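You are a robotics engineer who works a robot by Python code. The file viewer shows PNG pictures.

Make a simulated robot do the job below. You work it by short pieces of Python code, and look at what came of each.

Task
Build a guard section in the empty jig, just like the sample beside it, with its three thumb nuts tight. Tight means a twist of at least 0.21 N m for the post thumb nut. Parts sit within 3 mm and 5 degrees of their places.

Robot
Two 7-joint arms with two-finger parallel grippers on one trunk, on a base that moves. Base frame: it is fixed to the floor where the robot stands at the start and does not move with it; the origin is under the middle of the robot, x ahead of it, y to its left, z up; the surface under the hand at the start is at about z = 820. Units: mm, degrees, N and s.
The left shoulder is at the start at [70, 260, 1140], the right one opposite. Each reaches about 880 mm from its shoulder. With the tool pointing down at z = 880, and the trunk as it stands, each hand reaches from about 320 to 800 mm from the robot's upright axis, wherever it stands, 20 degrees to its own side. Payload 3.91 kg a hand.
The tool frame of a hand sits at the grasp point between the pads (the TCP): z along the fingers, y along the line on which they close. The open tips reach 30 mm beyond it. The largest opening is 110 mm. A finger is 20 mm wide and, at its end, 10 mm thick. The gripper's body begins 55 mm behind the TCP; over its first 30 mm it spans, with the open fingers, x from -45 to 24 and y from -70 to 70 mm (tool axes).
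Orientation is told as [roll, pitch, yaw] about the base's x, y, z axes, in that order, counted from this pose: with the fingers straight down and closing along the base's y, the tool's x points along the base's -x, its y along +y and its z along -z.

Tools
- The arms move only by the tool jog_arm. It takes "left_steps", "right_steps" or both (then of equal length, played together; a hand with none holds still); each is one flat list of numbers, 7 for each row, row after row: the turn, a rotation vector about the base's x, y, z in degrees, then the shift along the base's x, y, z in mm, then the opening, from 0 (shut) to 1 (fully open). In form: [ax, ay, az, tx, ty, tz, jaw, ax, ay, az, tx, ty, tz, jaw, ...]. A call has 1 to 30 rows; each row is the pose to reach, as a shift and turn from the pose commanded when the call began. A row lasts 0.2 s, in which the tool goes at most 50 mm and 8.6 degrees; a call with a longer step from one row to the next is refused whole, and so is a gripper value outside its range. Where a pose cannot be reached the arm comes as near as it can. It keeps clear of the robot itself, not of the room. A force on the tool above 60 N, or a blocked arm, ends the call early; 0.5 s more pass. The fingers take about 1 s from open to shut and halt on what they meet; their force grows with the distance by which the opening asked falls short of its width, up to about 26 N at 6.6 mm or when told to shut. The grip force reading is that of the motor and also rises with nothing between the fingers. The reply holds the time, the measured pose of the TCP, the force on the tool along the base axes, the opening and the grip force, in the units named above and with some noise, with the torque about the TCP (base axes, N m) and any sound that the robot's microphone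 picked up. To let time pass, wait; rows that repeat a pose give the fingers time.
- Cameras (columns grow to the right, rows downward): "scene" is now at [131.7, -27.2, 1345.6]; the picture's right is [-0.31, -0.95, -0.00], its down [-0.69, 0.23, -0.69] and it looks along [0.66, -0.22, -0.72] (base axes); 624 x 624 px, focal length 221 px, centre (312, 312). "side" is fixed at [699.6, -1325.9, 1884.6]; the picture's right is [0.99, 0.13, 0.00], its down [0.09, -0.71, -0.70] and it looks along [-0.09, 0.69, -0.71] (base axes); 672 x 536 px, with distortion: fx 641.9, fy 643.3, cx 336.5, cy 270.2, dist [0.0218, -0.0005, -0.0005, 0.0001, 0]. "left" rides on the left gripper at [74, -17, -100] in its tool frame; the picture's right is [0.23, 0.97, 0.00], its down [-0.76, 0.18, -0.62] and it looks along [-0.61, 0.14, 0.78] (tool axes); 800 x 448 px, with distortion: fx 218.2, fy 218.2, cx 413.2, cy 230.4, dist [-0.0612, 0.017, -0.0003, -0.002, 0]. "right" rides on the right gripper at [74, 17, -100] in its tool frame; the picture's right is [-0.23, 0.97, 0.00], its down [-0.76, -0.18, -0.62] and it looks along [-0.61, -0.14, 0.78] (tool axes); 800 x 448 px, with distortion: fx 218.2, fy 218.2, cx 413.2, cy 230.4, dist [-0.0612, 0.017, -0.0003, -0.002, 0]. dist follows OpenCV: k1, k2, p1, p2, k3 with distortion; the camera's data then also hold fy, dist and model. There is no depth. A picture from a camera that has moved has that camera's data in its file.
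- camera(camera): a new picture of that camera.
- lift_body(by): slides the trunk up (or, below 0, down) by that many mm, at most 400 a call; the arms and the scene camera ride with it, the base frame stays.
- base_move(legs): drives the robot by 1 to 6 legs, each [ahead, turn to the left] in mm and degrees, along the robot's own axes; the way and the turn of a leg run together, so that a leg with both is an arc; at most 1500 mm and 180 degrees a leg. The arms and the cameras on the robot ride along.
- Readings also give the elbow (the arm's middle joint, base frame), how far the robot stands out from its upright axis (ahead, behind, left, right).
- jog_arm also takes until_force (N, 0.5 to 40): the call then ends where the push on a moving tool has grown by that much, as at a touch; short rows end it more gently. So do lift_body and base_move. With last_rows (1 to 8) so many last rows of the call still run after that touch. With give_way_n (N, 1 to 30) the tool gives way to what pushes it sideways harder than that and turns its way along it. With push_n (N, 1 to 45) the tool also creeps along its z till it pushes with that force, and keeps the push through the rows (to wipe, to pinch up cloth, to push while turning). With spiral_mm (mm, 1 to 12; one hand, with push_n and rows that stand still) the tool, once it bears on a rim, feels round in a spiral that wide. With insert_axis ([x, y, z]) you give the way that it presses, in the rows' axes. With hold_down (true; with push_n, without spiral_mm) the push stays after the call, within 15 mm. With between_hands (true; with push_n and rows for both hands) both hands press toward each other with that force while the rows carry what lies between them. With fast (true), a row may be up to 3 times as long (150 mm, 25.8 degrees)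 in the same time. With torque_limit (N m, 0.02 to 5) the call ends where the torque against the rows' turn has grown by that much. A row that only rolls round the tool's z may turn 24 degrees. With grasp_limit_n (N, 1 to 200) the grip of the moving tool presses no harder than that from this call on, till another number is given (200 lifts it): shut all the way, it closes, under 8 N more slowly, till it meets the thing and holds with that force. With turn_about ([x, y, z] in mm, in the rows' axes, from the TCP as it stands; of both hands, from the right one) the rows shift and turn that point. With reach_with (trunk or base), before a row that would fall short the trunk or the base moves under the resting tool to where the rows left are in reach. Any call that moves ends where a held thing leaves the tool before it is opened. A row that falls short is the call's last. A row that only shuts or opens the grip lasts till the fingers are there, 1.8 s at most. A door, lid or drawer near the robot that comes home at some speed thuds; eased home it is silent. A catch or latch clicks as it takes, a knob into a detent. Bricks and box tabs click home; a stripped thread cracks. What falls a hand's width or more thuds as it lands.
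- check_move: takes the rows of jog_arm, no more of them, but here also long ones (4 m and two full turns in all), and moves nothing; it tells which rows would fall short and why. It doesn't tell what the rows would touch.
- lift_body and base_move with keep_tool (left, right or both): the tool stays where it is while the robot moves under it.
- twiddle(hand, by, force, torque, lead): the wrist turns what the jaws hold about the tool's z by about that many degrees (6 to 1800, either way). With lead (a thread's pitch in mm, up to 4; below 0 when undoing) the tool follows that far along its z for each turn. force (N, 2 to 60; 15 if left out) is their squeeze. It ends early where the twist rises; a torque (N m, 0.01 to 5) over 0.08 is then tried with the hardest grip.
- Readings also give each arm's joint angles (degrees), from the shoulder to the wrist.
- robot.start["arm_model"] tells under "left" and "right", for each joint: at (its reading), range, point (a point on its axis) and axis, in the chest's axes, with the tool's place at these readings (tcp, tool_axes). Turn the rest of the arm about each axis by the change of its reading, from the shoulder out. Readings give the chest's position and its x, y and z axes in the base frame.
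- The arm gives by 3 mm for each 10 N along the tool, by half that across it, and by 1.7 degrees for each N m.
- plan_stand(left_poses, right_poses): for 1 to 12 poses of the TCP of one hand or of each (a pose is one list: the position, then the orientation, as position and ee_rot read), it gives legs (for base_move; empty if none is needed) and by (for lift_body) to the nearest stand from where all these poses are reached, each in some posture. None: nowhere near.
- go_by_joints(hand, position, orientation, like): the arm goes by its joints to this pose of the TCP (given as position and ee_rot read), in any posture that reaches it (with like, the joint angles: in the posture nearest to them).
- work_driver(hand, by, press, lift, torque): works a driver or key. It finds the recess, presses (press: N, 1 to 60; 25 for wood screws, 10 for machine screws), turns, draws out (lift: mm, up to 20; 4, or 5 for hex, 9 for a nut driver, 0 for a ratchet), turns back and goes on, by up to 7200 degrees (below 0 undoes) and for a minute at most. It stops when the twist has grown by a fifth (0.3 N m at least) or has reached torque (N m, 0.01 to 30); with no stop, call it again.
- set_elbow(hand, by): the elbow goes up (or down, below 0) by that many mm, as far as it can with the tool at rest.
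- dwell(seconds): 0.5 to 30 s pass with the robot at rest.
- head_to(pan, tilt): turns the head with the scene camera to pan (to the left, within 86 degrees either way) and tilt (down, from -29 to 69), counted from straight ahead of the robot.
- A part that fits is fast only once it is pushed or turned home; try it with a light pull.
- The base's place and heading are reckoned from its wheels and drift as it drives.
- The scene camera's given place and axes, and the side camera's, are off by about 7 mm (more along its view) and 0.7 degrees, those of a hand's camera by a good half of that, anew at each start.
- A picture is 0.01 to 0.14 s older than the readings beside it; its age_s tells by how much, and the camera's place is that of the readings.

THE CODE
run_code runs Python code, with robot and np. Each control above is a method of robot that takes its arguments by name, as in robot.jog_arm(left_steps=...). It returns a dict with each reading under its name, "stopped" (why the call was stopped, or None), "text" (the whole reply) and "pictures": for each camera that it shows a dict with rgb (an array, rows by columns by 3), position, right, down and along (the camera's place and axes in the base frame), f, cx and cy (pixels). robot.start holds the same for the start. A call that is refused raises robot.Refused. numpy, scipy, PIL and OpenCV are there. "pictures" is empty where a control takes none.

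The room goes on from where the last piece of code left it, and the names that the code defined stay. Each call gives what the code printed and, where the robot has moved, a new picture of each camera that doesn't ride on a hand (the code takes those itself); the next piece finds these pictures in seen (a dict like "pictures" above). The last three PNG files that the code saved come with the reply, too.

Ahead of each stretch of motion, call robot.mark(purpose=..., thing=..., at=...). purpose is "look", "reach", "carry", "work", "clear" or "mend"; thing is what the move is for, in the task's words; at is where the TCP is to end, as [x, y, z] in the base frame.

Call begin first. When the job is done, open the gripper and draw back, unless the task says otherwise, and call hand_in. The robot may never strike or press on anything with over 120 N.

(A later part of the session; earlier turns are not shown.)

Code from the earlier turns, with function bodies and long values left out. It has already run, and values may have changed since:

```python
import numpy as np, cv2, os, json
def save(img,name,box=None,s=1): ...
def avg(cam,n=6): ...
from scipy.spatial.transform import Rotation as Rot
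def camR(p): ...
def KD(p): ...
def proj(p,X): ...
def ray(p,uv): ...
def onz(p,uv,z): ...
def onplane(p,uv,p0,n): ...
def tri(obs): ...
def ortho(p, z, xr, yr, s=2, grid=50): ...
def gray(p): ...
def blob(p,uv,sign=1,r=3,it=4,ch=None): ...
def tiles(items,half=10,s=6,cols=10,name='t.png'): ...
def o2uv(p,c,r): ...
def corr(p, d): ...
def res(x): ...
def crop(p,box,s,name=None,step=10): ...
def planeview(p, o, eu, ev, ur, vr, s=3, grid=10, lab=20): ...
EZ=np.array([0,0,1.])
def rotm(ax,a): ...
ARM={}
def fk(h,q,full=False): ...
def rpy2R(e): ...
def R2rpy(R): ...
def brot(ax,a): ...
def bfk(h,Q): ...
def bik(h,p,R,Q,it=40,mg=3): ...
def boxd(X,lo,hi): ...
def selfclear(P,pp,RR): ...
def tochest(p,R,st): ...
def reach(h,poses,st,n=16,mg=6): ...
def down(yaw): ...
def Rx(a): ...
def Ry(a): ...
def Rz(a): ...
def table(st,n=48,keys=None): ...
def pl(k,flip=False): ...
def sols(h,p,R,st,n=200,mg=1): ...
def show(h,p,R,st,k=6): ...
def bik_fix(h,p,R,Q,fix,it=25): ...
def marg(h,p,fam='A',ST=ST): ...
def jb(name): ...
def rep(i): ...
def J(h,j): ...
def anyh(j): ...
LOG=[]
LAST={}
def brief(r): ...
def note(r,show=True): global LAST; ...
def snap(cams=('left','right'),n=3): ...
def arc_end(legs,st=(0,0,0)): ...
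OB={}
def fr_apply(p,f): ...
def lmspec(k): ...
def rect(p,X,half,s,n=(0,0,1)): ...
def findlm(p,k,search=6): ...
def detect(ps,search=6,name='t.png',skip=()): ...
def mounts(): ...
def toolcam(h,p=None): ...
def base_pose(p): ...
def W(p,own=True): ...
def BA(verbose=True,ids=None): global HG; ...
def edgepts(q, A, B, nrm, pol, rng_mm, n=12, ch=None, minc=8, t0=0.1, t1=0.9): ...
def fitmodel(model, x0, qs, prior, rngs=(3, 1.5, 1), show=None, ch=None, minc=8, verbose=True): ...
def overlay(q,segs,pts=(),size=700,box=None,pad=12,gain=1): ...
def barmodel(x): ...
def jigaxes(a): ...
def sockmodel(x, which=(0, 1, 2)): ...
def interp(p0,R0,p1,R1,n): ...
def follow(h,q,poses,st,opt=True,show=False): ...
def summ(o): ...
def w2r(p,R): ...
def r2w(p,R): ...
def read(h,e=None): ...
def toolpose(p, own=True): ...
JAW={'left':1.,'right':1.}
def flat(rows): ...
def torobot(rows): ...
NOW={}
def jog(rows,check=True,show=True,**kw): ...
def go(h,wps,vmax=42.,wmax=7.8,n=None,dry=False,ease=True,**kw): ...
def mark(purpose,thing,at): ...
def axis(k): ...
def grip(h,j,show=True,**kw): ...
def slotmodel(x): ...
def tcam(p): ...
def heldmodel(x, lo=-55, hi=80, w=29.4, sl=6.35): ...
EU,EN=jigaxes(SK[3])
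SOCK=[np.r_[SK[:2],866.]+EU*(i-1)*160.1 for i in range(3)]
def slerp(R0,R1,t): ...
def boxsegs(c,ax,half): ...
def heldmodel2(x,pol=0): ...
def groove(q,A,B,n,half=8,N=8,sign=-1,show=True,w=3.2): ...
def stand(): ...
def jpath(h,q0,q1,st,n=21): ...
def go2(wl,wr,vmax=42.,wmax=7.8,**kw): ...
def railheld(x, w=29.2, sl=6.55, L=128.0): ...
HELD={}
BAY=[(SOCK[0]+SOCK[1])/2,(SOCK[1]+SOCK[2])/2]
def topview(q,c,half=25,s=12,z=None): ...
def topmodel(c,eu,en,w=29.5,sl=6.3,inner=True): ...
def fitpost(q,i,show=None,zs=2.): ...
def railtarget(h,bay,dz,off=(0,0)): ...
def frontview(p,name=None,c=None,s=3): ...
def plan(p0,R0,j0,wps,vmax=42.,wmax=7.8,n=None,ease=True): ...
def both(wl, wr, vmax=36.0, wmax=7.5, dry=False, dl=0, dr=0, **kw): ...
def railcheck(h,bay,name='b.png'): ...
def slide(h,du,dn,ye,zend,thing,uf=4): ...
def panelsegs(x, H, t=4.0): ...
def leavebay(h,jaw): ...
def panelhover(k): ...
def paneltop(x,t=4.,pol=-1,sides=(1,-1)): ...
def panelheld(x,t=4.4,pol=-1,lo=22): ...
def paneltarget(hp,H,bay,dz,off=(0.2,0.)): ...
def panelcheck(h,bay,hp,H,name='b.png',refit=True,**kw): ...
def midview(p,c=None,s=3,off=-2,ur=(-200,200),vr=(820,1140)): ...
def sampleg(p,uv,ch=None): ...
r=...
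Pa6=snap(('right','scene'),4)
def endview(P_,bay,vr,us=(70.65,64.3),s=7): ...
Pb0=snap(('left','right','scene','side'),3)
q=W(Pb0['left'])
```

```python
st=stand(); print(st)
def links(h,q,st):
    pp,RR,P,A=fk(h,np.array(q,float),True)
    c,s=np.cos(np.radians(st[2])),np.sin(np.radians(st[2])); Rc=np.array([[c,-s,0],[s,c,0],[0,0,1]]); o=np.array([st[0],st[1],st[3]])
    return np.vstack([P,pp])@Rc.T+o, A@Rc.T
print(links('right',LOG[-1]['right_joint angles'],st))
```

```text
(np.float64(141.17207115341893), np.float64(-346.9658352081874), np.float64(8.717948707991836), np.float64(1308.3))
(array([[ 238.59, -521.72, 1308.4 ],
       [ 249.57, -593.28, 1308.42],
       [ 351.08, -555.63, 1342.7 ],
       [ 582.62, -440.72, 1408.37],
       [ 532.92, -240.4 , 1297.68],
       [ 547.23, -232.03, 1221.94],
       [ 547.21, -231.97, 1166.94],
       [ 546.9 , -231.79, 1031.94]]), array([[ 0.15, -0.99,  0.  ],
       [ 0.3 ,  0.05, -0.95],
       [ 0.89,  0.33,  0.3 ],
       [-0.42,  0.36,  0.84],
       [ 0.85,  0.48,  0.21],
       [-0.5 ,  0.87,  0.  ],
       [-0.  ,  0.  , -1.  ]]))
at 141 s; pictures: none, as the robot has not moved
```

```python
def segdist(a,b,c,d,n=15):
    X=np.array(a)+np.linspace(0,1,n)[:,None]*(np.array(b)-np.array(a)); v=np.array(d,float)-np.array(c); t=np.clip((X-c)@v/(v@v),0,1)
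    return np.linalg.norm(X-(np.array(c)+t[:,None]*v),axis=1).min()
SAMP=[np.array([826,300,0.]),np.array([832.5,138,0.]),np.array([839,-23,0.])]
def obst():
    O=[('post%d'%i,SOCK[i]*[1,1,0]+EZ*820,SOCK[i]*[1,1,0]+EZ*1100,21) for i in range(3)]
    O+=[('samp%d'%i,s+EZ*820,s+EZ*1100,21) for i,s in enumerate(SAMP)]+[('sampbar',SAMP[0]+EZ*1080,SAMP[2]+EZ*1080,18)]
    return O
def armclear(h,q,st,O=None):
    P,A=links(h,q,st); best=(1e9,None)
    segs=[('upper',P[2],P[3],60),('fore',P[3],P[4],50),('wr',P[4],P[5],58),('j6',P[5]-A[5]*35,P[5]+A[5]*35,50),('fl',P[5],P[6]+(P[7]-P[6])*.3,48)]
    for n,a,b,r in segs:
        for k,c,d,ro in (O or obst()):
            x=segdist(a,b,c,d)-r-ro
            if x<best[0]: best=(round(x),n+'/'+k)
    return best
def trial(h,wps,st=None,q=None,p0=None,k=3,opt=False):
    st=st or stand(); p,R=p0 or NOW[h]; rows=plan(p,R,JAW[h],wps,42.,7.8)
    poses=[(p+r[3:6],Rot.from_rotvec(r[:3],degrees=True).as_matrix()@R) for r in rows]
    o=follow(h,q if q is not None else LOG[-1][h+'_joint angles'],poses,st,opt=opt)
    for i in list(range(0,len(o),k))+[len(o)-1]: print('  ',np.round(poses[i][0]).astype(int),np.round(o[i][0]).astype(int),'m %.0f j%d err %.1f self %.0f'%o[i][1:],armclear(h,o[i][0],st))
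    return o[-1][0],poses[-1]
NOW['right']=toolpose(Pb0['right']); NOW['left']=toolpose(Pb0['left'])
p4=np.array([685.5,-439,890.]); R4=down(92.3)
wr=leavebay('right',.24)+[(np.array([660,-380,1130.]),R4,.46),(p4+EZ*60,R4,.46),(p4,R4,.46,16),(p4-EZ*38,R4,.46,10)]
trial('right',wr,k=2); print(); trial('right',wr,k=2,opt=True);
```

```text
[ 547 -233 1039] [ 109  -11 -115  101  -59   13  118] m 12 j2 err 0.0 self 166 (17, 'fl/post0')
   [ 547 -233 1074] [ 113  -10 -112  102  -60   17  118] m 13 j2 err 0.0 self 162 (36, 'fl/post0')
   [ 548 -233 1115] [ 117   -8 -109  102  -62   21  118] m 15 j2 err 0.0 self 157 (66, 'fl/post0')
   [ 577 -259 1148] [ 120   -3 -109  102  -63   26  113] m 20 j2 err 0.0 self 163 (86, 'fl/post1')
   [ 625 -324 1141] [ 120    6 -114  104  -62   24  104] m 22 j5 err 0.0 self 184 (86, 'fl/post1')
   [ 665 -390 1122] [ 119   14 -120  104  -62   22   95] m 22 j5 err 0.0 self 204 (111, 'fl/post2')
   [ 679 -422 1051] [ 112   17 -125  103  -58   14   90] m 22 j3 err 0.0 self 220 (72, 'fl/post2')
   [ 685 -437  984] [ 104   17 -128   99  -54    8   87] m 19 j3 err 0.0 self 229 (65, 'fl/post2')
   [ 686 -439  944] [ 100   16 -130   96  -52    5   85] m 17 j3 err 0.0 self 230 (59, 'wr/post2')
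   [ 686 -439  913] [  96   15 -131   94  -50    4   84] m 16 j3 err 0.0 self 230 (55, 'wr/post2')
   [ 686 -439  887] [  93   14 -132   91  -49    2   82] m 15 j3 err 0.0 self 229 (54, 'wr/post2')
   [ 686 -439  867] [  91   14 -133   88  -47    2   81] m 14 j3 err 0.0 self 227 (54, 'wr/post2')
   [ 686 -439  852] [  89   13 -133   86  -46    1   80] m 14 j3 err 0.0 self 226 (54, 'wr/post2')
   [ 686 -439  852] [  89   13 -133   86  -46    1   80] m 14 j3 err 0.0 self 226 (54, 'wr/post2')

   [ 547 -233 1039] [ 108  -10 -114  101  -60   13  117] m 13 j2 err 0.0 self 167 (17, 'fl/post0')
   [ 547 -233 1074] [ 112  -10 -112  102  -60   17  118] m 13 j2 err 0.0 self 162 (36, 'fl/post0')
   [ 548 -233 1115] [ 118   -9 -110  102  -60   22  119] m 14 j2 err 0.0 self 155 (66, 'fl/post0')
   [ 577 -259 1148] [ 123   -4 -113  102  -58   27  114] m 19 j2 err 0.0 self 159 (86, 'fl/post1')
   [ 625 -324 1141] [ 123    4 -119  104  -57   26  105] m 27 j5 err 0.0 self 178 (86, 'fl/post1')
   [ 665 -390 1122] [ 121   13 -123  104  -58   23   96] m 24 j3 err 0.0 self 200 (111, 'fl/post2')
   [ 679 -422 1051] [ 111   17 -124  103  -59   14   90] m 23 j3 err 0.0 self 221 (72, 'fl/post2')
   [ 685 -437  984] [ 102   19 -124   99  -59    7   85] m 23 j3 err 0.0 self 233 (65, 'fl/post2')
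   [ 686 -439  944] [  96   19 -123   95  -59    3   82] m 24 j3 err 0.0 self 236 (59, 'wr/post2')
   [ 686 -439  913] [  91   18 -122   92  -59    0   80] m 25 j3 err 0.0 self 236 (54, 'j6/post2')
   [ 686 -439  887] [  88   18 -121   89  -58   -2   78] m 26 j5 err 0.0 self 234 (52, 'j6/post2')
   [ 686 -439  867] [  85   18 -120   87  -58   -3   76] m 26 j5 err 0.0 self 233 (51, 'j6/post2')
   [ 686 -439  852] [  82   18 -120   84  -58   -4   74] m 26 j5 err 0.0 self 231 (50, 'j6/post2')
   [ 686 -439  852] [  82   18 -120   84  -58   -4   74] m 26 j5 err 0.0 self 231 (50, 'j6/post2')
at 141 s; pictures: none, as the robot has not moved
```

```python
pl=np.array([500.74,3.51,852.]); Rl=down(92.66)
mark('reach','mid rail (left bay)',pl)
pr,Rr=NOW['right']
r=both([(pl,Rl,.46,10)],[(np.r_[pr[:2],1075],Rr,.24,12)],until_force=5)
```

```text
{'left': 5, 'right': 5}
t=143.7 stop=None
 L p=[502.5, 8.7, 851.7] e=[0.2, -0.4, 92.8] F=[1.0, 0.0, 0.0] T=[0.01, -0.01, -0.01] w=50.6 g=0.0 q=[83, 40, -123, 112, -56, -18, -118]
 R p=[549.8, -227.7, 1074.5] e=[0.1, -0.1, 92.4] F=[0.7, 0.4, 0.9] T=[-0.02, -0.02, -0.02] w=26.1 g=0.0 q=[114, -10, -112, 102, -60, 18, 118]
 base [144.6, -343.8, 9.0] chest [143.5, -343.9, 1306.1]
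 left joints allow a turn about the tool's z of: [60.0, -290.0]
 right joints allow a turn about the tool's z of: [60.0, -180.0]
 stops so far: 1, the hardest at 64 N
  left aim [500.74   3.51 852.  ] read [501.8    3.38 851.7 ] rot err [ 0.39  0.22 -0.08]
  right aim [ 546.74 -232.78 1075.  ] read [ 548.2 -233.2 1074.5] rot err [-0.01 -0.03 -0.1 ]
at 144 s; pictures: scene, side
```

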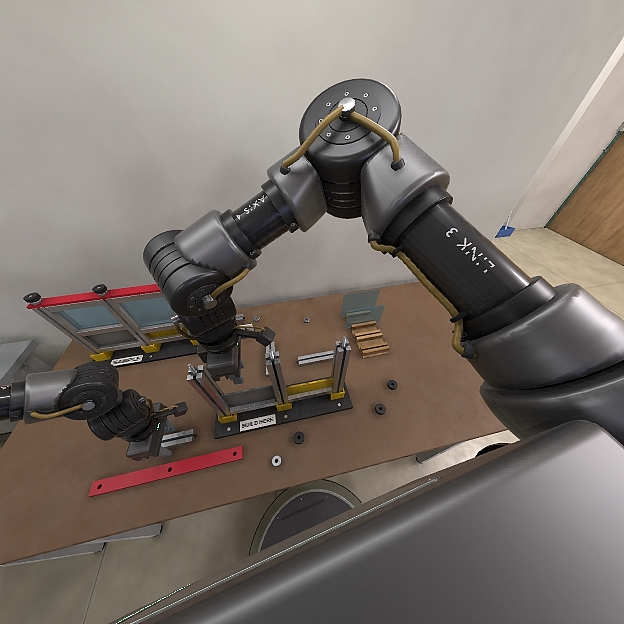

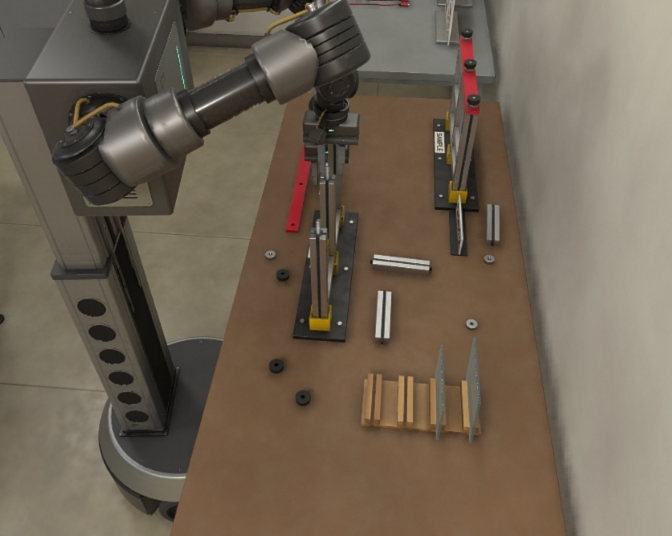

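```python
r=grip('left',0)
P_=snap(('left',),4)['left']
HELD['left']=fitmodel(railheld,[64,0,14.3,0,0],[tcam(P_)],(3,1,1,1,.15),rngs=(2,1.5,1),show='a.png')
print(railtarget('left',0,50),railtarget('left',0,5))
```

```text
t=144.4 stop=None
 L p=[502.7, 9.2, 851.8] e=[0.3, -0.3, 92.8] F=[-0.2, 0.4, 0.1] T=[-0.01, 0.0, 0.01] w=29.3 g=25.7 q=[83, 40, -123, 112, -56, -18, -118]
 R p=[549.6, -227.3, 1074.3] e=[0.1, -0.1, 92.4] F=[-0.7, 0.9, 0.6] T=[-0.01, 0.01, 0.0] w=26.1 g=0.1 q=[113, -10, -112, 102, -60, 18, 118]
 base [144.6, -343.8, 9.0] chest [143.4, -343.5, 1306.0]
 left_mean force: [-0.15, 0.35, 0.0]
 right_mean force: [0.09, 0.31, -0.02]
 left joints allow a turn about the tool's z of: [60.0, -290.0]
 stops so far: 1, the hardest at 64 N
  left aim [500.74   3.51 852.  ] read [502.     3.88 851.8 ] rot err [ 0.29  0.31 -0.08]
fit [64.24 -0.14 12.33 -0.02  0.04] sd [0.06 0.06 0.28 0.06 0.17]
(array([ 546.48, -233.45, 1167.93]), array([[ 0.04, -1.  ,  0.  ],
       [-1.  , -0.04,  0.  ],
       [ 0.  ,  0.  , -1.  ]])) (array([ 546.48, -233.45, 1122.93]), array([[ 0.04, -1.  ,  0.  ],
       [-1.  , -0.04,  0.  ],
       [ 0.  ,  0.  , -1.  ]]))
at 144 s; pictures: scene, side, a.png
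```

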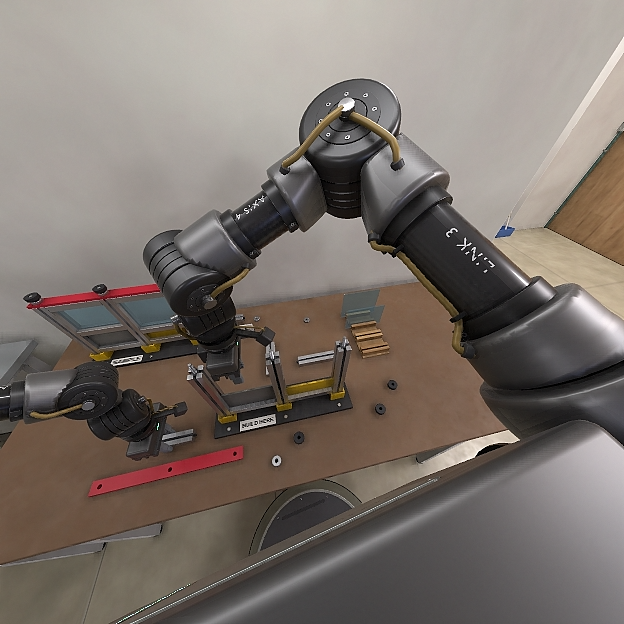

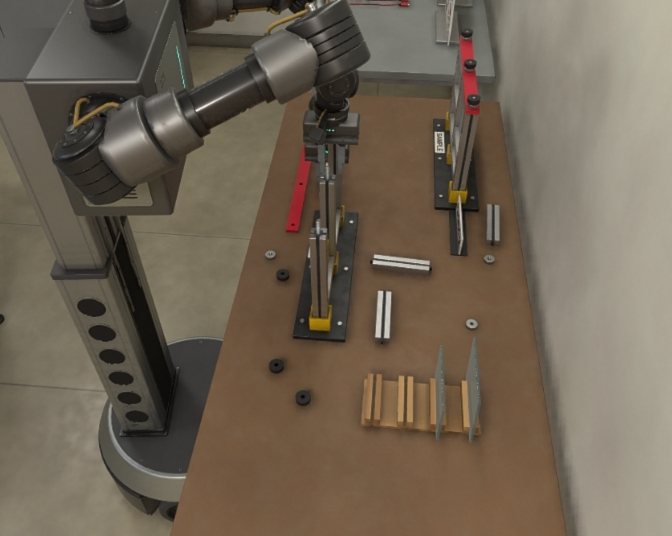

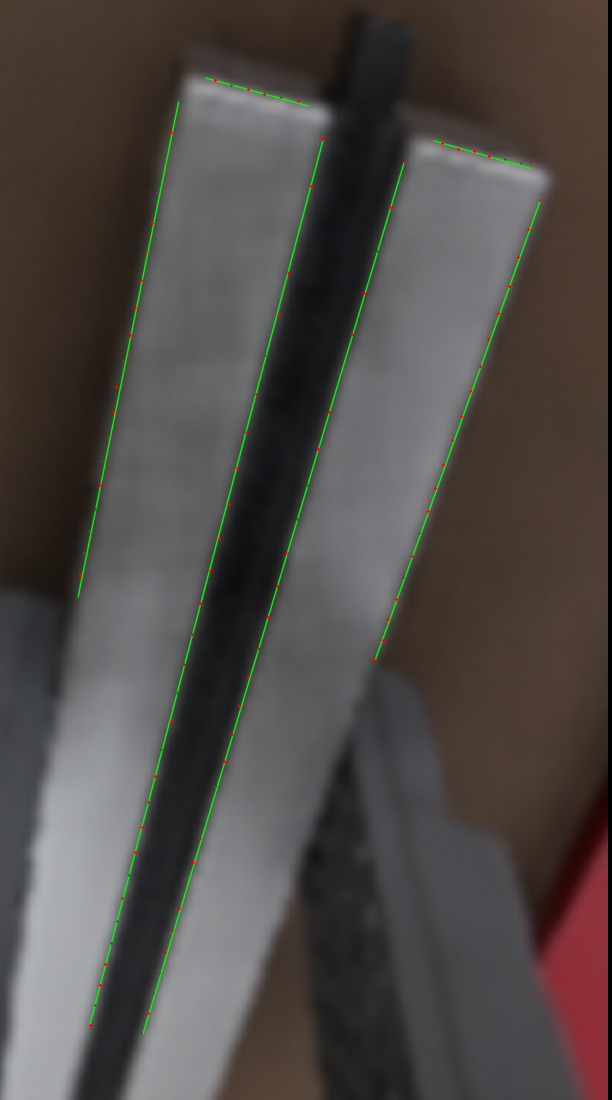

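```python
NOW['left']=toolpose(P_,own=False) if False else NOW['left']
pl,Rl=NOW['left']; pr,Rr=NOW['right']
a,Ra=railtarget('left',0,47); b,_=railtarget('left',0,5)
wl=[(pl+EZ*25,Rl,0,20),(np.array([503,0,1040.]),Rl,0),(np.array([515,-40,1160.]),Ra,0),(np.r_[a[0]-3,a[1]+45,a[2]+6],Ra,0),(a,Ra,0,22),(b,Ra,0,10)]
wr=[(np.r_[pr[:2],1150]+EN*6,Rr,.24),(np.array([660,-380,1130.]),R4,.46),(p4+EZ*60,R4,.46),(p4,R4,.46,16)]
trial('left',wl,k=3)
mark('carry','mid rail (left bay)',b)
o=both(wl,wr,dry=True)
```

```text
[501   4 862] [  84   40 -123  113  -57  -18 -117] m 24 j3 err 0.0 self 267 (58, 'j6/post0')
   [501   3 947] [  95   43 -120  123  -65  -11 -109] m 19 j5 err 0.0 self 258 (62, 'j6/post0')
   [ 504   -3 1068] [ 111   44 -115  131  -73    5 -101] m 11 j5 err 0.0 self 242 (99, 'fl/post0')
   [ 520  -58 1164] [ 122   36 -108  130  -75   21  -94] m 9 j5 err 0.0 self 221 (117, 'fl/post0')
   [ 541 -167 1171] [ 121   19 -103  122  -72   23  -83] m 12 j5 err 0.0 self 201 (97, 'fl/post0')
   [ 546 -231 1167] [ 119    9 -102  116  -71   23  -78] m 13 j5 err 0.0 self 191 (110, 'fl/post0')
   [ 546 -233 1138] [ 116    8 -103  117  -70   19  -77] m 14 j5 err 0.0 self 192 (86, 'fl/post0')
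   [ 546 -233 1123] [ 115    8 -104  117  -69   17  -77] m 15 j5 err 0.0 self 194 (73, 'fl/post0')
{'left': 22, 'right': 19}
every row is in reach
at 144 s; pictures: scene, side
```

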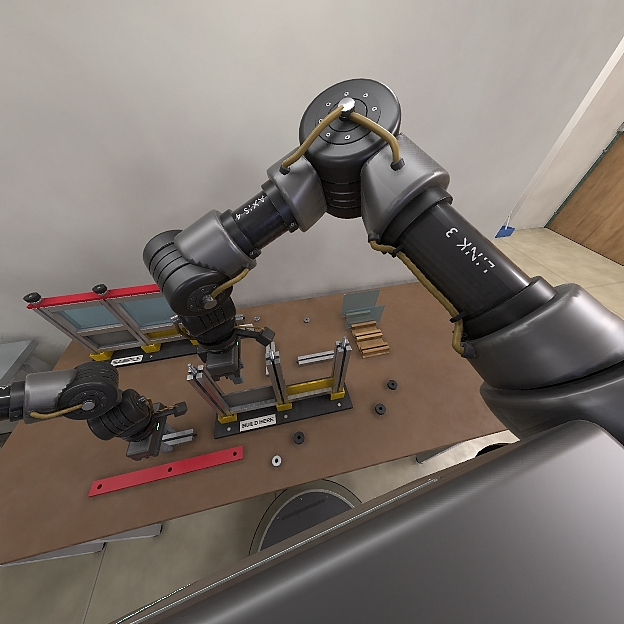

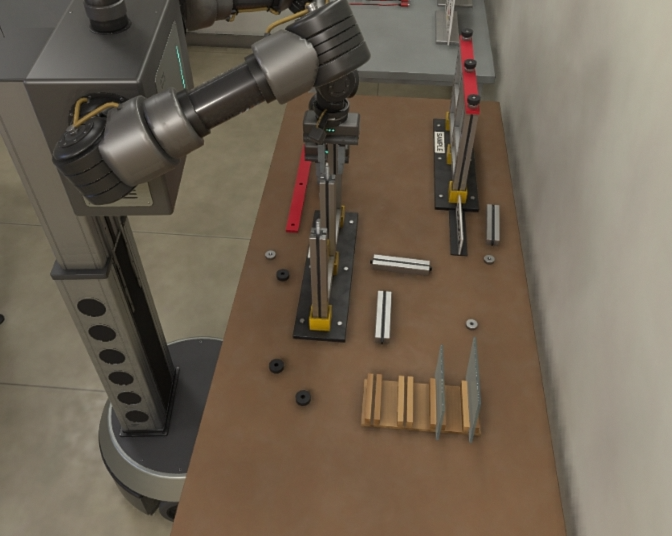

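```python
for i in range(0,22,2): print(i,np.round(NOW['left'][0]+o['left'][i][3:6]),np.round(NOW['right'][0]+o['right'][i][3:6]))
r=both(wl,wr)
Pb1,du,dn,ye,pt=railcheck('left',0)
```

```text
0 [501.   4. 862.] [ 547. -233. 1090.]
2 [501.   3. 910.] [ 552. -233. 1149.]
4 [502.   2. 981.] [ 590. -277. 1146.]
6 [ 503.   -1. 1051.] [ 625. -325. 1141.]
8 [ 508.  -15. 1120.] [ 657. -375. 1132.]
10 [ 520.  -61. 1164.] [ 673. -409. 1088.]
12 [ 535. -130. 1170.] [ 681. -428. 1032.]
14 [ 543. -188. 1171.] [ 685. -437.  978.]
16 [ 546. -230. 1167.] [ 686. -439.  944.]
18 [ 546. -233. 1148.] [ 686. -439.  918.]
20 [ 546. -233. 1129.] [ 686. -439.  895.]
{'left': 22, 'right': 19}
t=149.3 stop=None
 L p=[547.5, -229.8, 1124.5] e=[0.0, -0.2, 92.2] F=[-0.3, 0.1, -1.3] T=[-0.04, -0.02, -0.03] w=29.3 g=26.0 q=[118, 6, -110, 117, -63, 17, -76]
 R p=[689.0, -433.6, 890.1] e=[0.0, 0.2, 92.5] F=[-0.5, -0.1, 0.2] T=[-0.03, 0.0, 0.01] w=50.0 g=0.1 q=[90, 16, -126, 89, -55, 0, 79]
 base [144.6, -343.8, 9.0] chest [143.9, -344.2, 1313.2]
 left joints allow a turn about the tool's z of: [100.0, -250.0]
 right joints allow a turn about the tool's z of: [100.0, -260.0]
 stops so far: 1, the hardest at 64 N
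  left aim [ 546.48 -233.45 1122.93] read [ 545.9  -235.29 1124.5 ] rot err [ 0.2   0.01 -0.24]
  right aim [ 685.5 -439.   890. ] read [ 686.63 -439.62  890.1 ] rot err [-0.2  -0.01 -0.02]
['h1', 'j1f', 'j2f', 'n1', 's2', 's3', 'w1', 'w3'] [-0.   -0.04 -0.07 -0.22  0.76  0.13]
fit [  -0.13   -0.9  1083.73    0.6 ] sd [0.04 0.07 0.31 0.16]
fit [63.77  0.4  16.06  0.08  0.01] sd [0.07 0.07 0.38 0.06 0.16]
rail against the near post: EU 0.27 EN -0.47, yaw -0.29 pitch -0.23, clear above 4.4
at 149 s; pictures: scene, side, b.png
```

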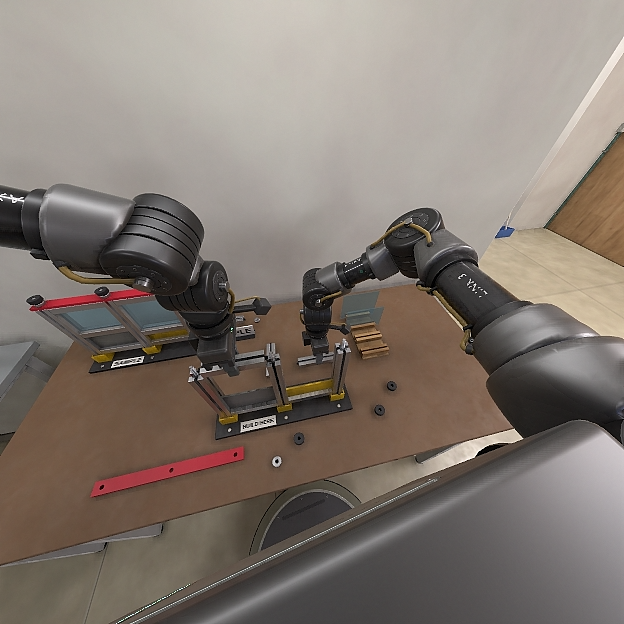

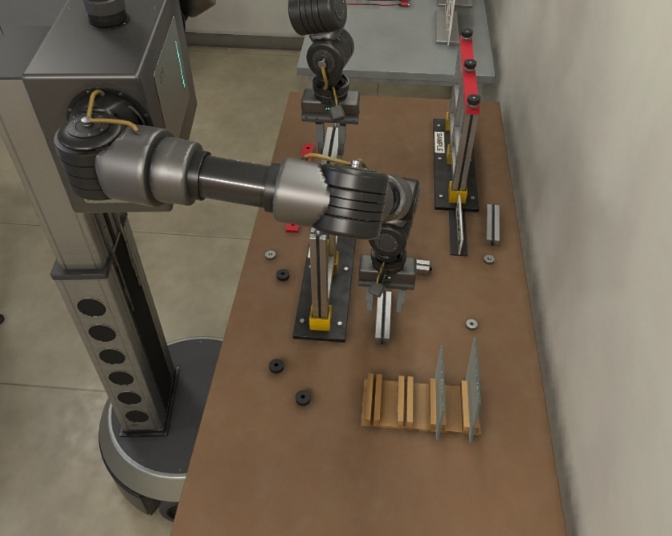

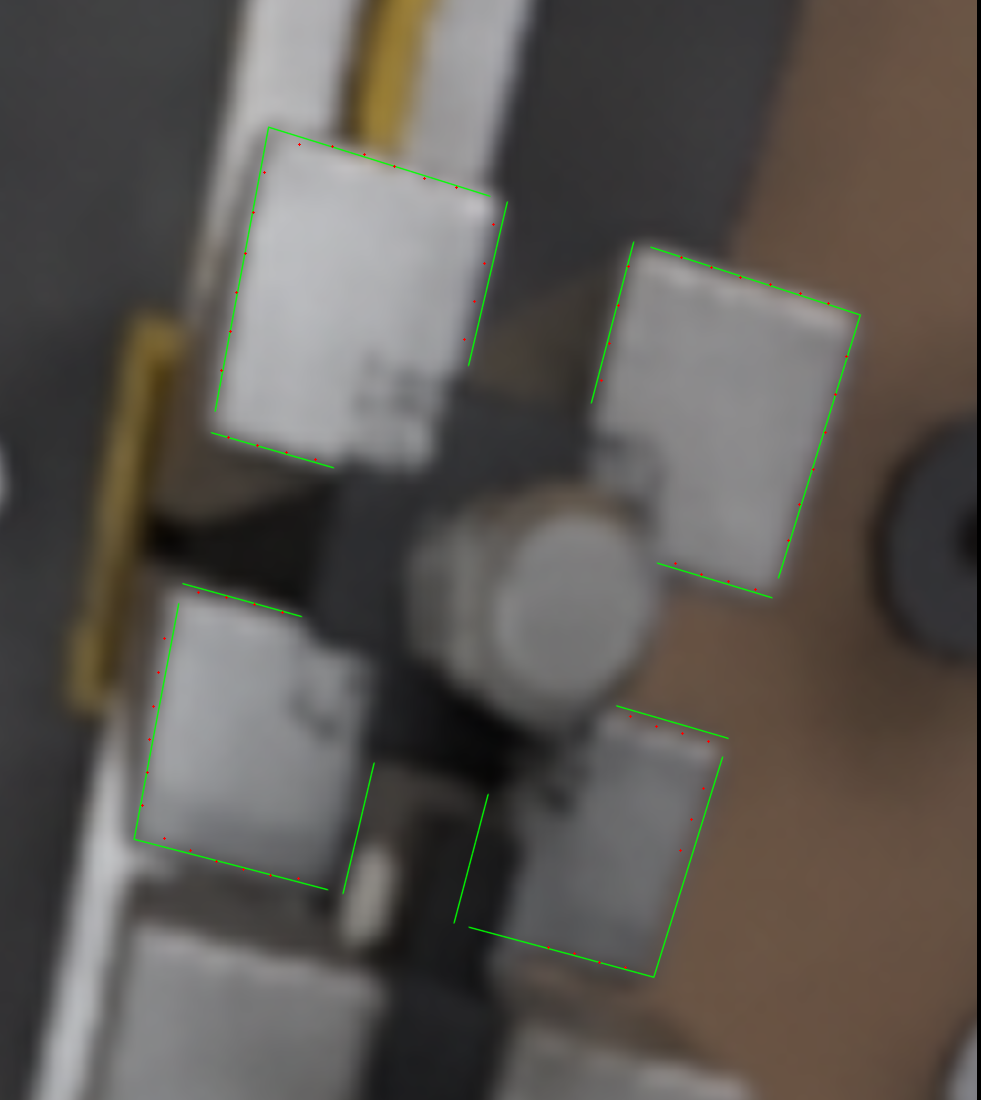

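```python
r=slide('left',du,-0.2,ye,1028,'mid rail (left bay)')
Pb2=snap(('left','right'),4)
save(np.vstack([Pb2['left']['rgb'],Pb2['right']['rgb']]),'a.png')
```

```text
t=153.7 stop=None
 L p=[549.1, -226.5, 1026.2] e=[0.0, -0.3, 92.8] F=[0.3, 0.3, -2.2] T=[0.01, 0.0, -0.05] w=29.3 g=26.6 q=[106, 4, -116, 115, -61, 4, -78]
 R p=[689.2, -433.4, 890.5] e=[0.0, 0.2, 92.5] F=[0.1, 0.2, 0.3] T=[-0.03, -0.02, 0.01] w=50.0 g=0.0 q=[90, 16, -126, 89, -55, 0, 79]
 base [144.6, -343.8, 9.0] chest [143.9, -343.9, 1313.2]
 left joints allow a turn about the tool's z of: [100.0, -250.0]
 stops so far: 1, the hardest at 64 N
  left aim [ 546.15 -233.86 1028.  ] read [ 547.6  -231.93 1026.2 ] rot err [0.06 0.07 0.26]
at 154 s; pictures: scene, side, a.png
```

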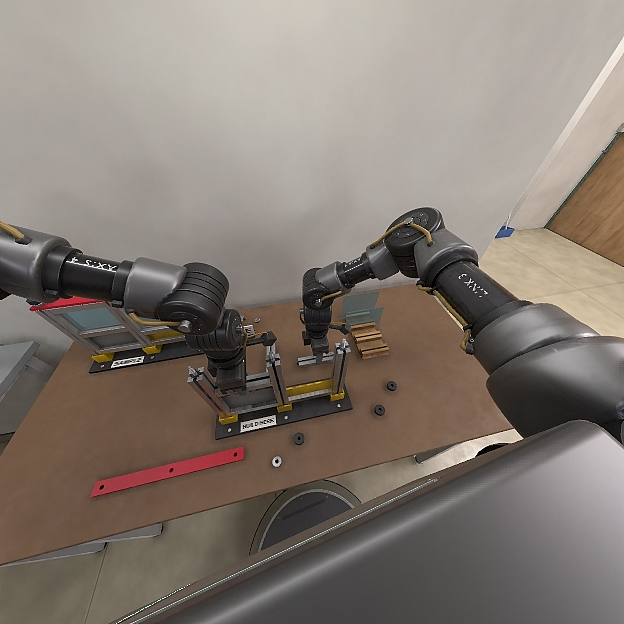

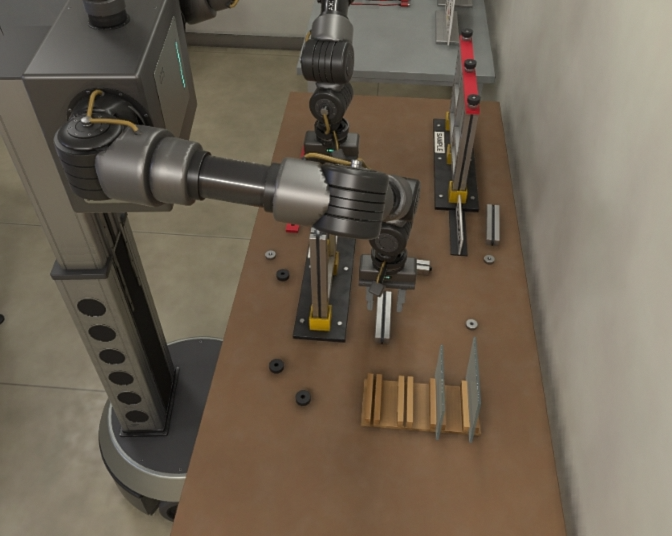

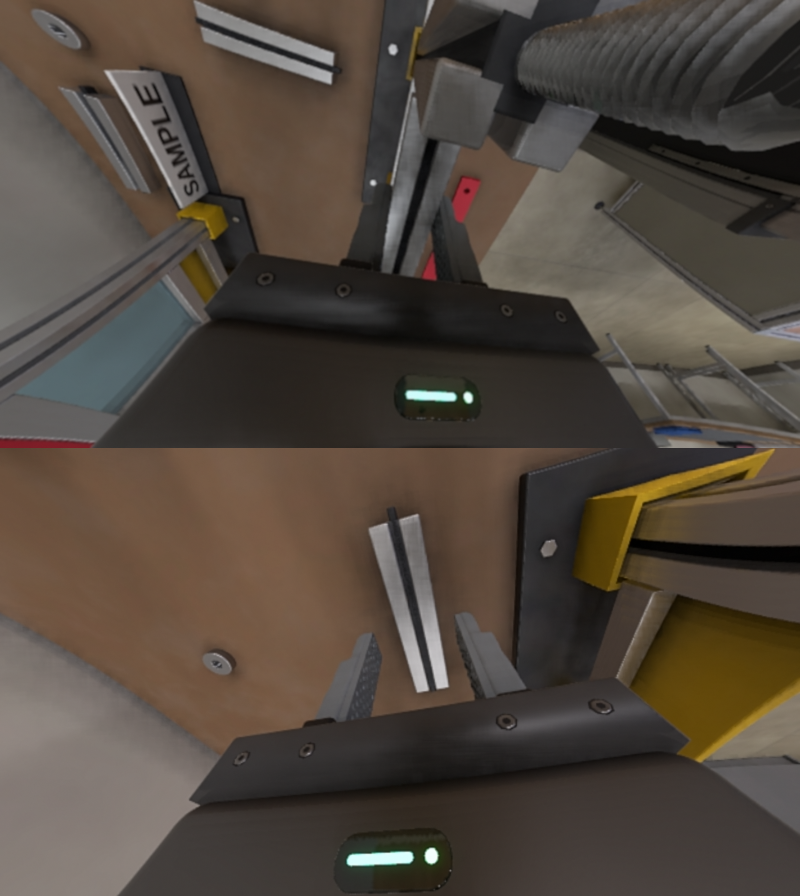

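```python
mark('clear','mid rail (left bay)',NOW['left'][0])
r=grip('left',.40)
Pb3=snap(('left','right','scene'),4)
detect([Pb3['right'],Pb3['left'],Pb3['scene']],search=5,name=None); BA(0)
print({c:list(OB[Pb3[c]['id']]) for c in Pb3})
x4=fitmodel(slotmodel,[685.5,-439,837.8,92.3,128,29.5,6.5],[W(Pb3['right'])],(3,3,.01,2,2,1,1),show='a.png')
print(toolpose(Pb3['right'])[0],toolpose(Pb3['left'])[0])
frontview(Pb3['scene'],'b.png')
save(crop(Pb3['left'],(340,90,520,290),5,step=0),'c.png')
```

```text
t=154.5 stop=None
 L p=[549.2, -226.4, 1026.1] e=[0.0, -0.3, 92.8] F=[0.8, -0.4, -0.6] T=[0.0, -0.01, -0.02] w=44.6 g=0.2 q=[106, 4, -116, 115, -61, 4, -78]
 R p=[689.0, -433.4, 890.5] e=[0.0, 0.2, 92.5] F=[0.5, 0.3, -0.6] T=[-0.01, 0.0, 0.02] w=50.0 g=0.0 q=[90, 16, -126, 89, -55, 0, 79]
 base [144.6, -343.8, 9.0] chest [143.7, -344.0, 1313.2]
 left_mean force: [-0.2, -0.03, -0.51]
 right_mean force: [0.21, 0.2, 0.17]
 left joints allow a turn about the tool's z of: [100.0, -250.0]
 stops so far: 1, the hardest at 64 N
  left aim [ 547.6  -231.93 1026.2 ] read [ 547.7  -231.83 1026.1 ] rot err [0. 0. 0.]
{'left': ['h2', 'h3', 'j1f', 'j2f', 's3', 'w3'], 'right': ['j3f', 'w2'], 'scene': ['h1', 'h2', 'h3', 'j1n', 'j2n', 'j3n', 'n1', 'n2', 'n3', 's1', 's2', 's3', 'w1']}
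fit [ 685.5  -438.49  837.8    92.3   127.96   29.08    6.7 ] sd [0.03 0.1  0.01 0.06 0.19 0.09 0.08]
[ 686.46 -439.42  889.54] [ 547.09 -231.61 1027.  ]
at 155 s; pictures: scene, side, a.png, b.png, c.png
```

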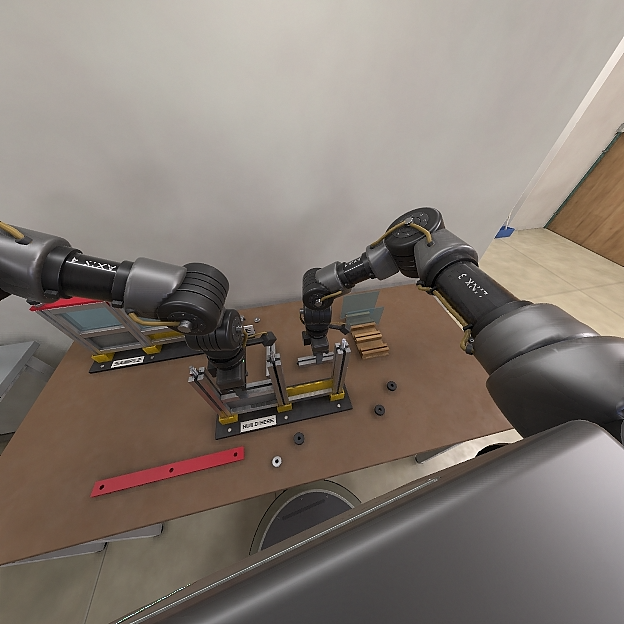

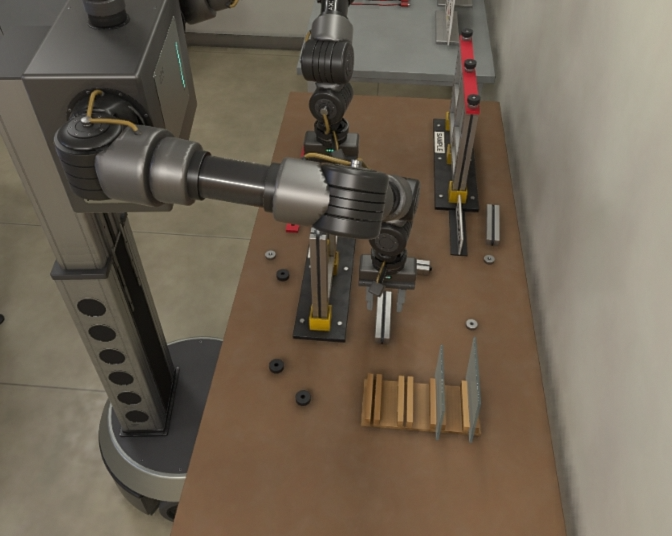

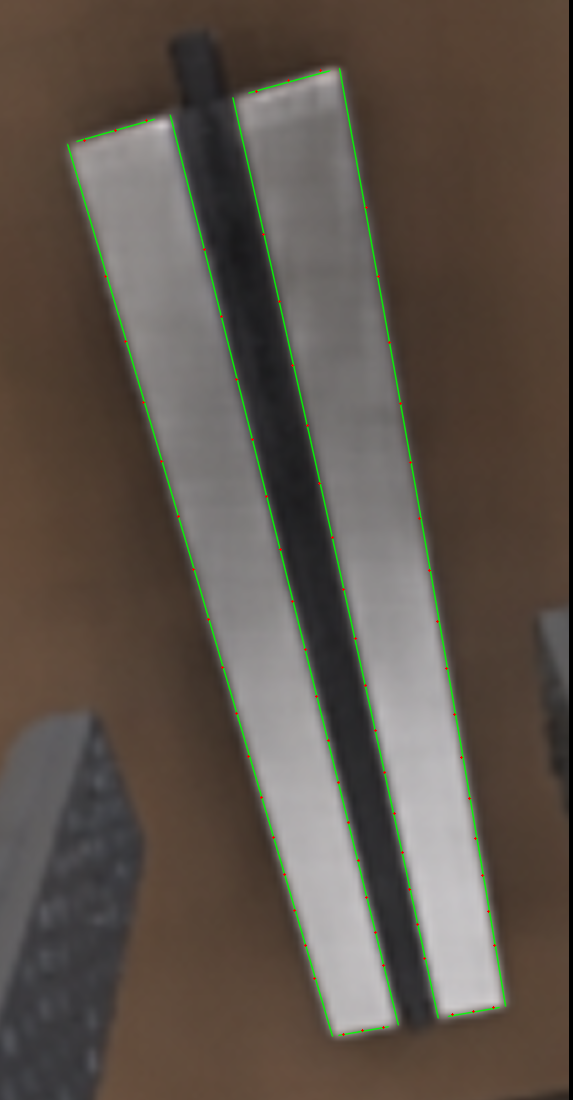

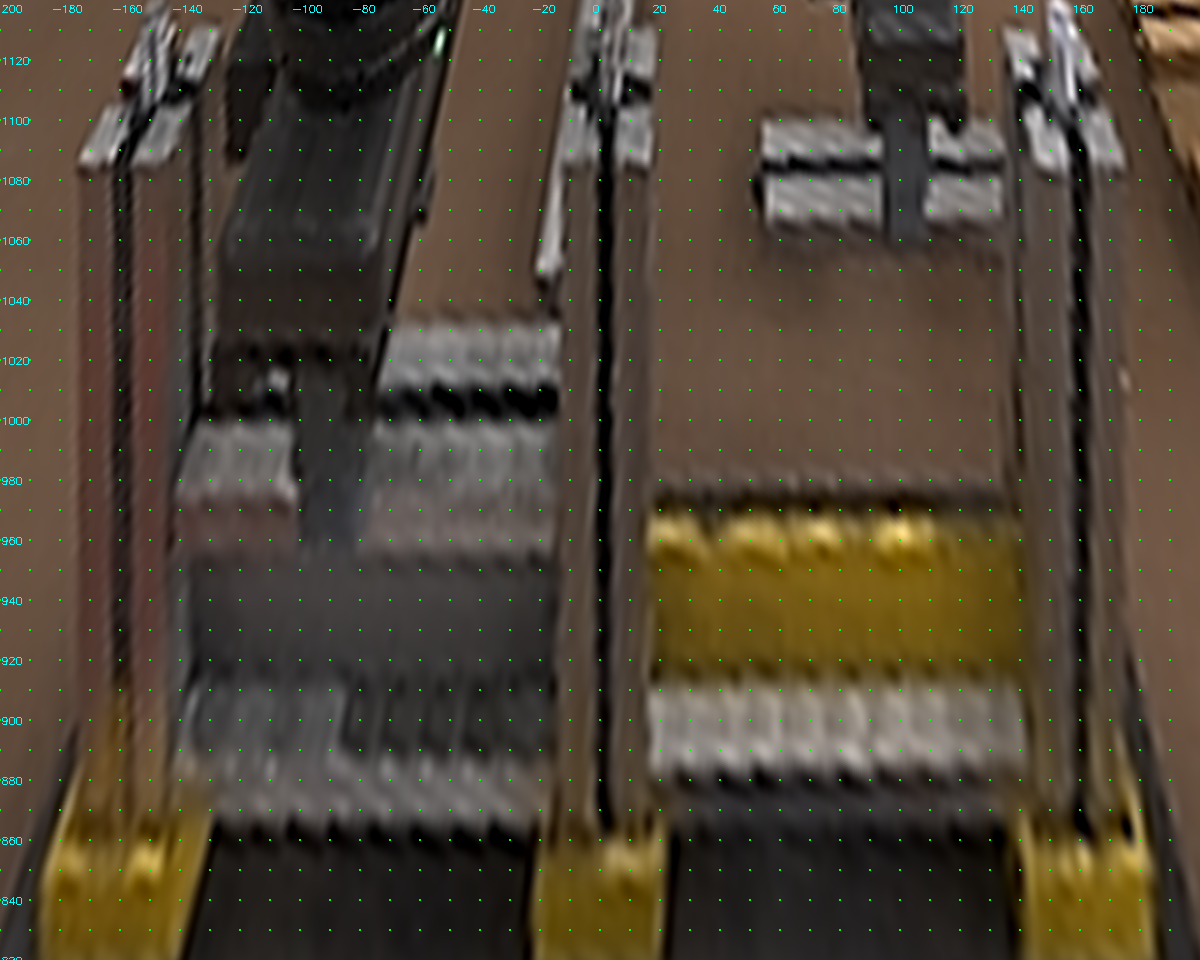

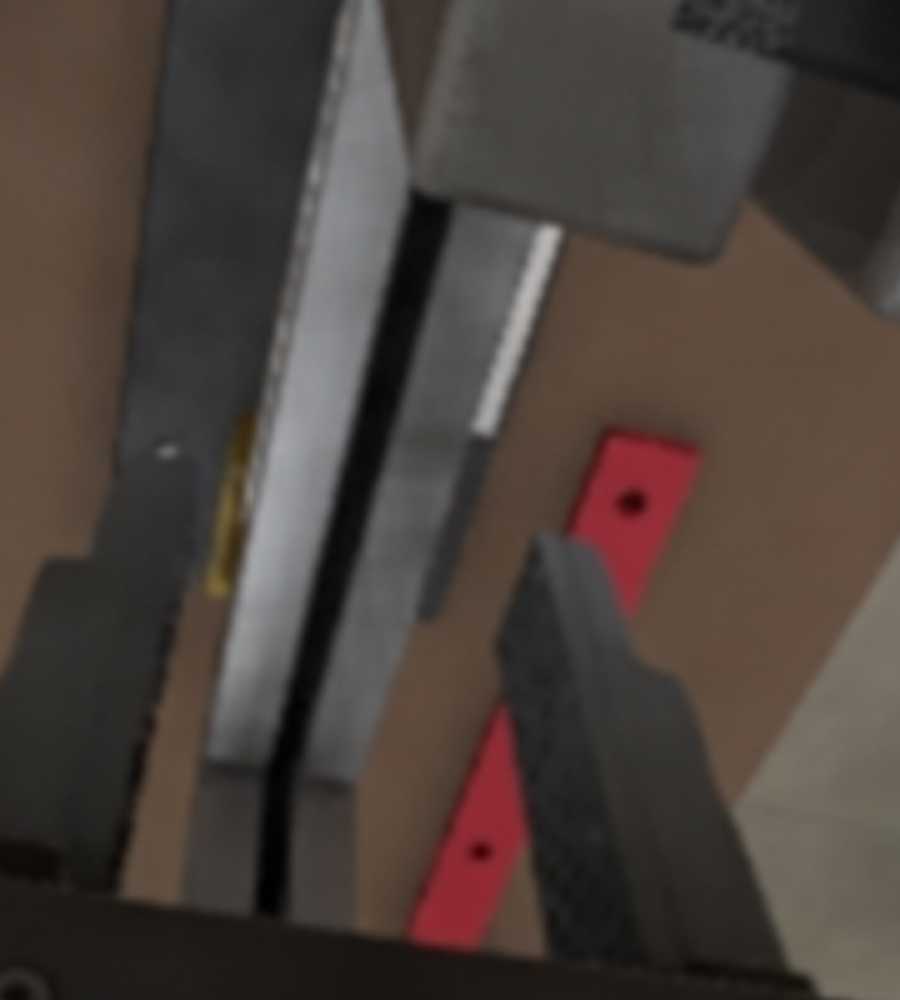

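```python
save(endview(Pb3['left'],0,(955,1005),us=(64.3,),s=10),'a.png')
NOW['left']=toolpose(Pb3['left']); NOW['right']=toolpose(Pb3['right'])
print(ARM['left']['rng'].T,ARM['right']['rng'].T)
p3=np.array([713,-280.7,890.]); R3=down(178)
wl=leavebay('left',.4)+[(np.array([640,-240,1150.]),down(130),.46),(np.array([705,-275,1060.]),down(170),.46),(p3+EZ*60,R3,.46),(p3,R3,.46,16),(p3-EZ*38,R3,.46,10)]
trial('left',wl,k=2); print(); trial('left',wl,k=2,opt=True);
```

```text
[[ -66.  -23. -147.    2.  -84. -115. -172.]
 [ 170.  147.  147.  144.   84.  115.  172.]] [[ -66.  -23. -147.    2.  -84. -115. -172.]
 [ 170.  147.  147.  144.   84.  115.  172.]]
   [ 547 -232 1036] [ 107    4 -116  115  -61    6  -78] m 23 j5 err 0.0 self 198 (15, 'fl/post0')
   [ 547 -232 1072] [ 111    5 -113  117  -62   10  -77] m 22 j5 err 0.0 self 194 (34, 'fl/post0')
   [ 548 -232 1113] [ 116    6 -110  117  -64   16  -76] m 20 j5 err 0.0 self 190 (64, 'fl/post0')
   [ 574 -233 1150] [ 119    7 -109  111  -66   22  -76] m 18 j5 err 0.0 self 186 (98, 'fl/post1')
   [ 609 -236 1150] [ 118    5 -110  102  -67   24  -67] m 17 j5 err 0.0 self 184 (105, 'fl/post1')
   [ 640 -240 1150] [ 116    3 -111   93  -69   25  -58] m 15 j5 err 0.0 self 181 (117, 'fl/post1')
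   [ 668 -251 1135] [ 113   -1 -111   84  -71   25  -48] m 13 j5 err 0.0 self 178 (117, 'fl/post1')
   [ 692 -266 1099] [ 108   -5 -113   74  -71   24  -38] m 13 j5 err 0.0 self 177 (108, 'fl/post1')
   [ 709 -278 1028] [  99   -9 -116   65  -69   20  -29] m 14 j2 err 0.0 self 179 (96, 'fl/post1')
   [ 713 -281  966] [  92  -12 -119   58  -66   17  -28] m 11 j2 err 0.0 self 177 (97, 'wr/post1')
   [ 713 -281  932] [  88  -13 -121   54  -63   16  -29] m 10 j2 err 0.0 self 174 (87, 'wr/post1')
   [ 713 -281  900] [  85  -14 -124   50  -61   16  -31] m 9 j2 err 0.0 self 170 (74, 'fore/post0')
   [ 713 -281  878] [  82  -16 -126   46  -60   17  -32] m 7 j2 err 0.0 self 166 (57, 'fore/post0')
   [ 713 -281  858] [  79  -17 -128   42  -58   18  -34] m 6 j2 err 0.0 self 160 (43, 'fore/post0')
   [ 713 -281  852] [  79  -18 -129   40  -58   18  -34] m 5 j2 err 0.0 self 159 (38, 'fore/post0')

   [ 547 -232 1036] [ 108    4 -117  115  -59    6  -77] m 25 j5 err 0.0 self 196 (15, 'fl/post0')
   [ 547 -232 1072] [ 114    4 -117  117  -58   11  -76] m 26 j5 err 0.0 self 189 (34, 'fl/post0')
   [ 548 -232 1113] [ 120    5 -115  118  -57   17  -75] m 26 j4 err 0.0 self 183 (64, 'fl/post0')
   [ 574 -233 1150] [ 124    5 -116  112  -57   24  -74] m 27 j5 err 0.0 self 178 (98, 'fl/post1')
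   [ 609 -236 1150] [ 123    3 -118  103  -57   26  -64] m 26 j2 err 0.0 self 175 (105, 'fl/post1')
   [ 640 -240 1150] [ 122    1 -119   95  -59   29  -55] m 24 j2 err 0.0 self 172 (117, 'fl/post1')
   [ 668 -251 1135] [ 118   -3 -120   87  -60   30  -44] m 20 j2 err 0.0 self 169 (117, 'fl/post1')
   [ 692 -266 1099] [ 112   -7 -121   77  -61   29  -33] m 16 j2 err 0.0 self 169 (108, 'fl/post1')
   [ 709 -278 1028] [ 102  -10 -122   67  -62   24  -25] m 13 j2 err 0.0 self 175 (96, 'fl/post1')
   [ 713 -281  966] [  94  -12 -122   59  -63   19  -26] m 11 j2 err 0.0 self 176 (97, 'wr/post1')
   [ 713 -281  932] [  89  -13 -121   54  -63   16  -29] m 10 j2 err 0.0 self 174 (87, 'wr/post1')
   [ 713 -281  900] [  84  -14 -121   49  -63   14  -33] m 9 j2 err 0.0 self 170 (71, 'fore/post0')
   [ 713 -281  878] [  80  -15 -121   44  -63   13  -36] m 8 j2 err 0.0 self 165 (52, 'fore/post0')
   [ 713 -281  858] [  77  -17 -122   38  -63   13  -39] m 6 j2 err 0.0 self 159 (37, 'fore/post0')
   [ 713 -281  852] [  77  -17 -122   36  -62   14  -40] m 6 j2 err 0.0 self 157 (32, 'fore/post0')
at 155 s; pictures: a.png
```

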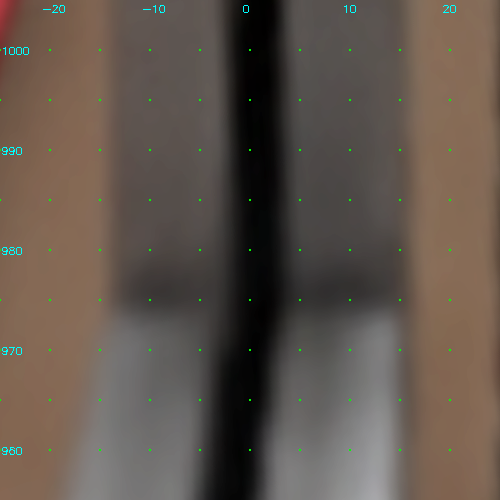

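```python
for yaw in (-2,178):
    R3=down(yaw); print(yaw)
    wr=[(np.array([690,-430,1000.]),down(92.3),.46),(p3+EZ*110,R3,.46),(p3,R3,.46,16),(p3-EZ*38,R3,.46,10)]
    trial('right',wr,k=5,opt=True)
print('w2')
for yaw,tilt in ((0,0),(0,20),(20,25)):
    Rw=Rz(yaw)@rotm((0,1,0),np.radians(-tilt))@down(0)
    wr=[(np.array([700,-430,1000.]),down(80),.46),(np.array([860,-432,950.]),Rw,.46),(np.array([872,-432,850.]),Rw,.46,10)]
    print(yaw,tilt,Rw[:,2]); trial('right',wr,k=15,opt=True)
```

```text
-2
   [ 687 -439  910] [  91   18 -122   91  -58    0   80] m 25 j3 err 0.0 self 234 (55, 'j6/post2')
   [ 698 -388 1000] [ 101   12 -121   91  -61   10  107] m 23 j5 err 0.0 self 219 (97, 'fl/post2')
   [ 706 -330 1000] [ 100    3 -120   81  -62   14  144] m 22 j5 err 0.0 self 203 (88, 'fl/post1')
   [ 713 -281  993] [  91   -3 -105   64  -77    7  169] m 3 j7 err 0.0 self 193 (98, 'fl/post1')
   [ 713 -281  915] [  81   -5 -105   55  -73    1  162] m 10 j7 err 0.0 self 185 (75, 'upper/post2')
   [ 713 -281  858] [  75   -8 -106   45  -70   -1  155] m 14 j5 err 0.0 self 172 (32, 'upper/post2')
   [ 713 -281  852] [  74   -8 -106   44  -69   -1  154] m 15 j5 err 0.0 self 171 (27, 'upper/post2')
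178
   [ 687 -439  910] [  91   18 -122   91  -58    0   80] m 25 j3 err 0.0 self 234 (55, 'j6/post2')
   [ 698 -385 1000] [ 102   11 -123   91  -60   11   65] m 24 j3 err 0.0 self 217 (96, 'fl/post1')
   [ 707 -322 1000] [ 101    1 -123   80  -60   16   27] m 24 j3 err 0.0 self 199 (89, 'fl/post1')
   [ 713 -281  977] [  96   -5 -122   68  -61   18   -3] m 18 j2 err 0.0 self 188 (98, 'fl/post1')
   [ 713 -281  899] [  85   -7 -121   58  -61   11  -10] m 16 j2 err 0.0 self 184 (83, 'wr/post1')
   [ 713 -281  852] [  78   -9 -119   48  -62    9  -17] m 14 j2 err 0.0 self 174 (49, 'upper/post2')
   [ 713 -281  852] [  78   -9 -119   48  -62    9  -17] m 14 j2 err 0.0 self 174 (49, 'upper/post2')
w2
0 0 [ 0.  0. -1.]
   [ 688 -438  910] [  91   18 -122   91  -58    0   81] m 25 j3 err 0.0 self 234 (56, 'j6/post2')
   [ 864 -432  934] [  84   -6 -147   22  -50   49  149] m 0 j3 err 17.4 self 187 (77, 'upper/post2')
   [ 872 -432  850] [  74   -6 -147   12  -15   60  172] m 0 j3 err 116.2 self 174 (13, 'upper/post2')
0 20 [ 0.34  0.   -0.94]
   [ 688 -438  910] [  91   18 -122   91  -58    0   81] m 25 j3 err 0.0 self 234 (56, 'j6/post2')
   [ 864 -432  935] [  84   13 -109   58  -58  -10  145] m 26 j5 err 0.0 self 223 (129, 'fore/post2')
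   [ 872 -432  850] [  73    8 -106   39  -51  -10  132] m 31 j2 err 0.0 self 201 (59, 'upper/post2')
20 25 [ 0.4   0.14 -0.91]
   [ 687 -438  910] [  91   18 -122   91  -58    0   81] m 25 j3 err 0.0 self 234 (55, 'j6/post2')
   [ 867 -432  915] [  82   19 -110   64  -46  -11  124] m 37 j3 err 0.0 self 233 (124, 'fore/post2')
   [ 872 -432  850] [  73   15 -107   51  -41  -11  115] m 38 j2 err 0.0 self 218 (87, 'fore/post2')
at 155 s; pictures: none, as the robot has not moved
```

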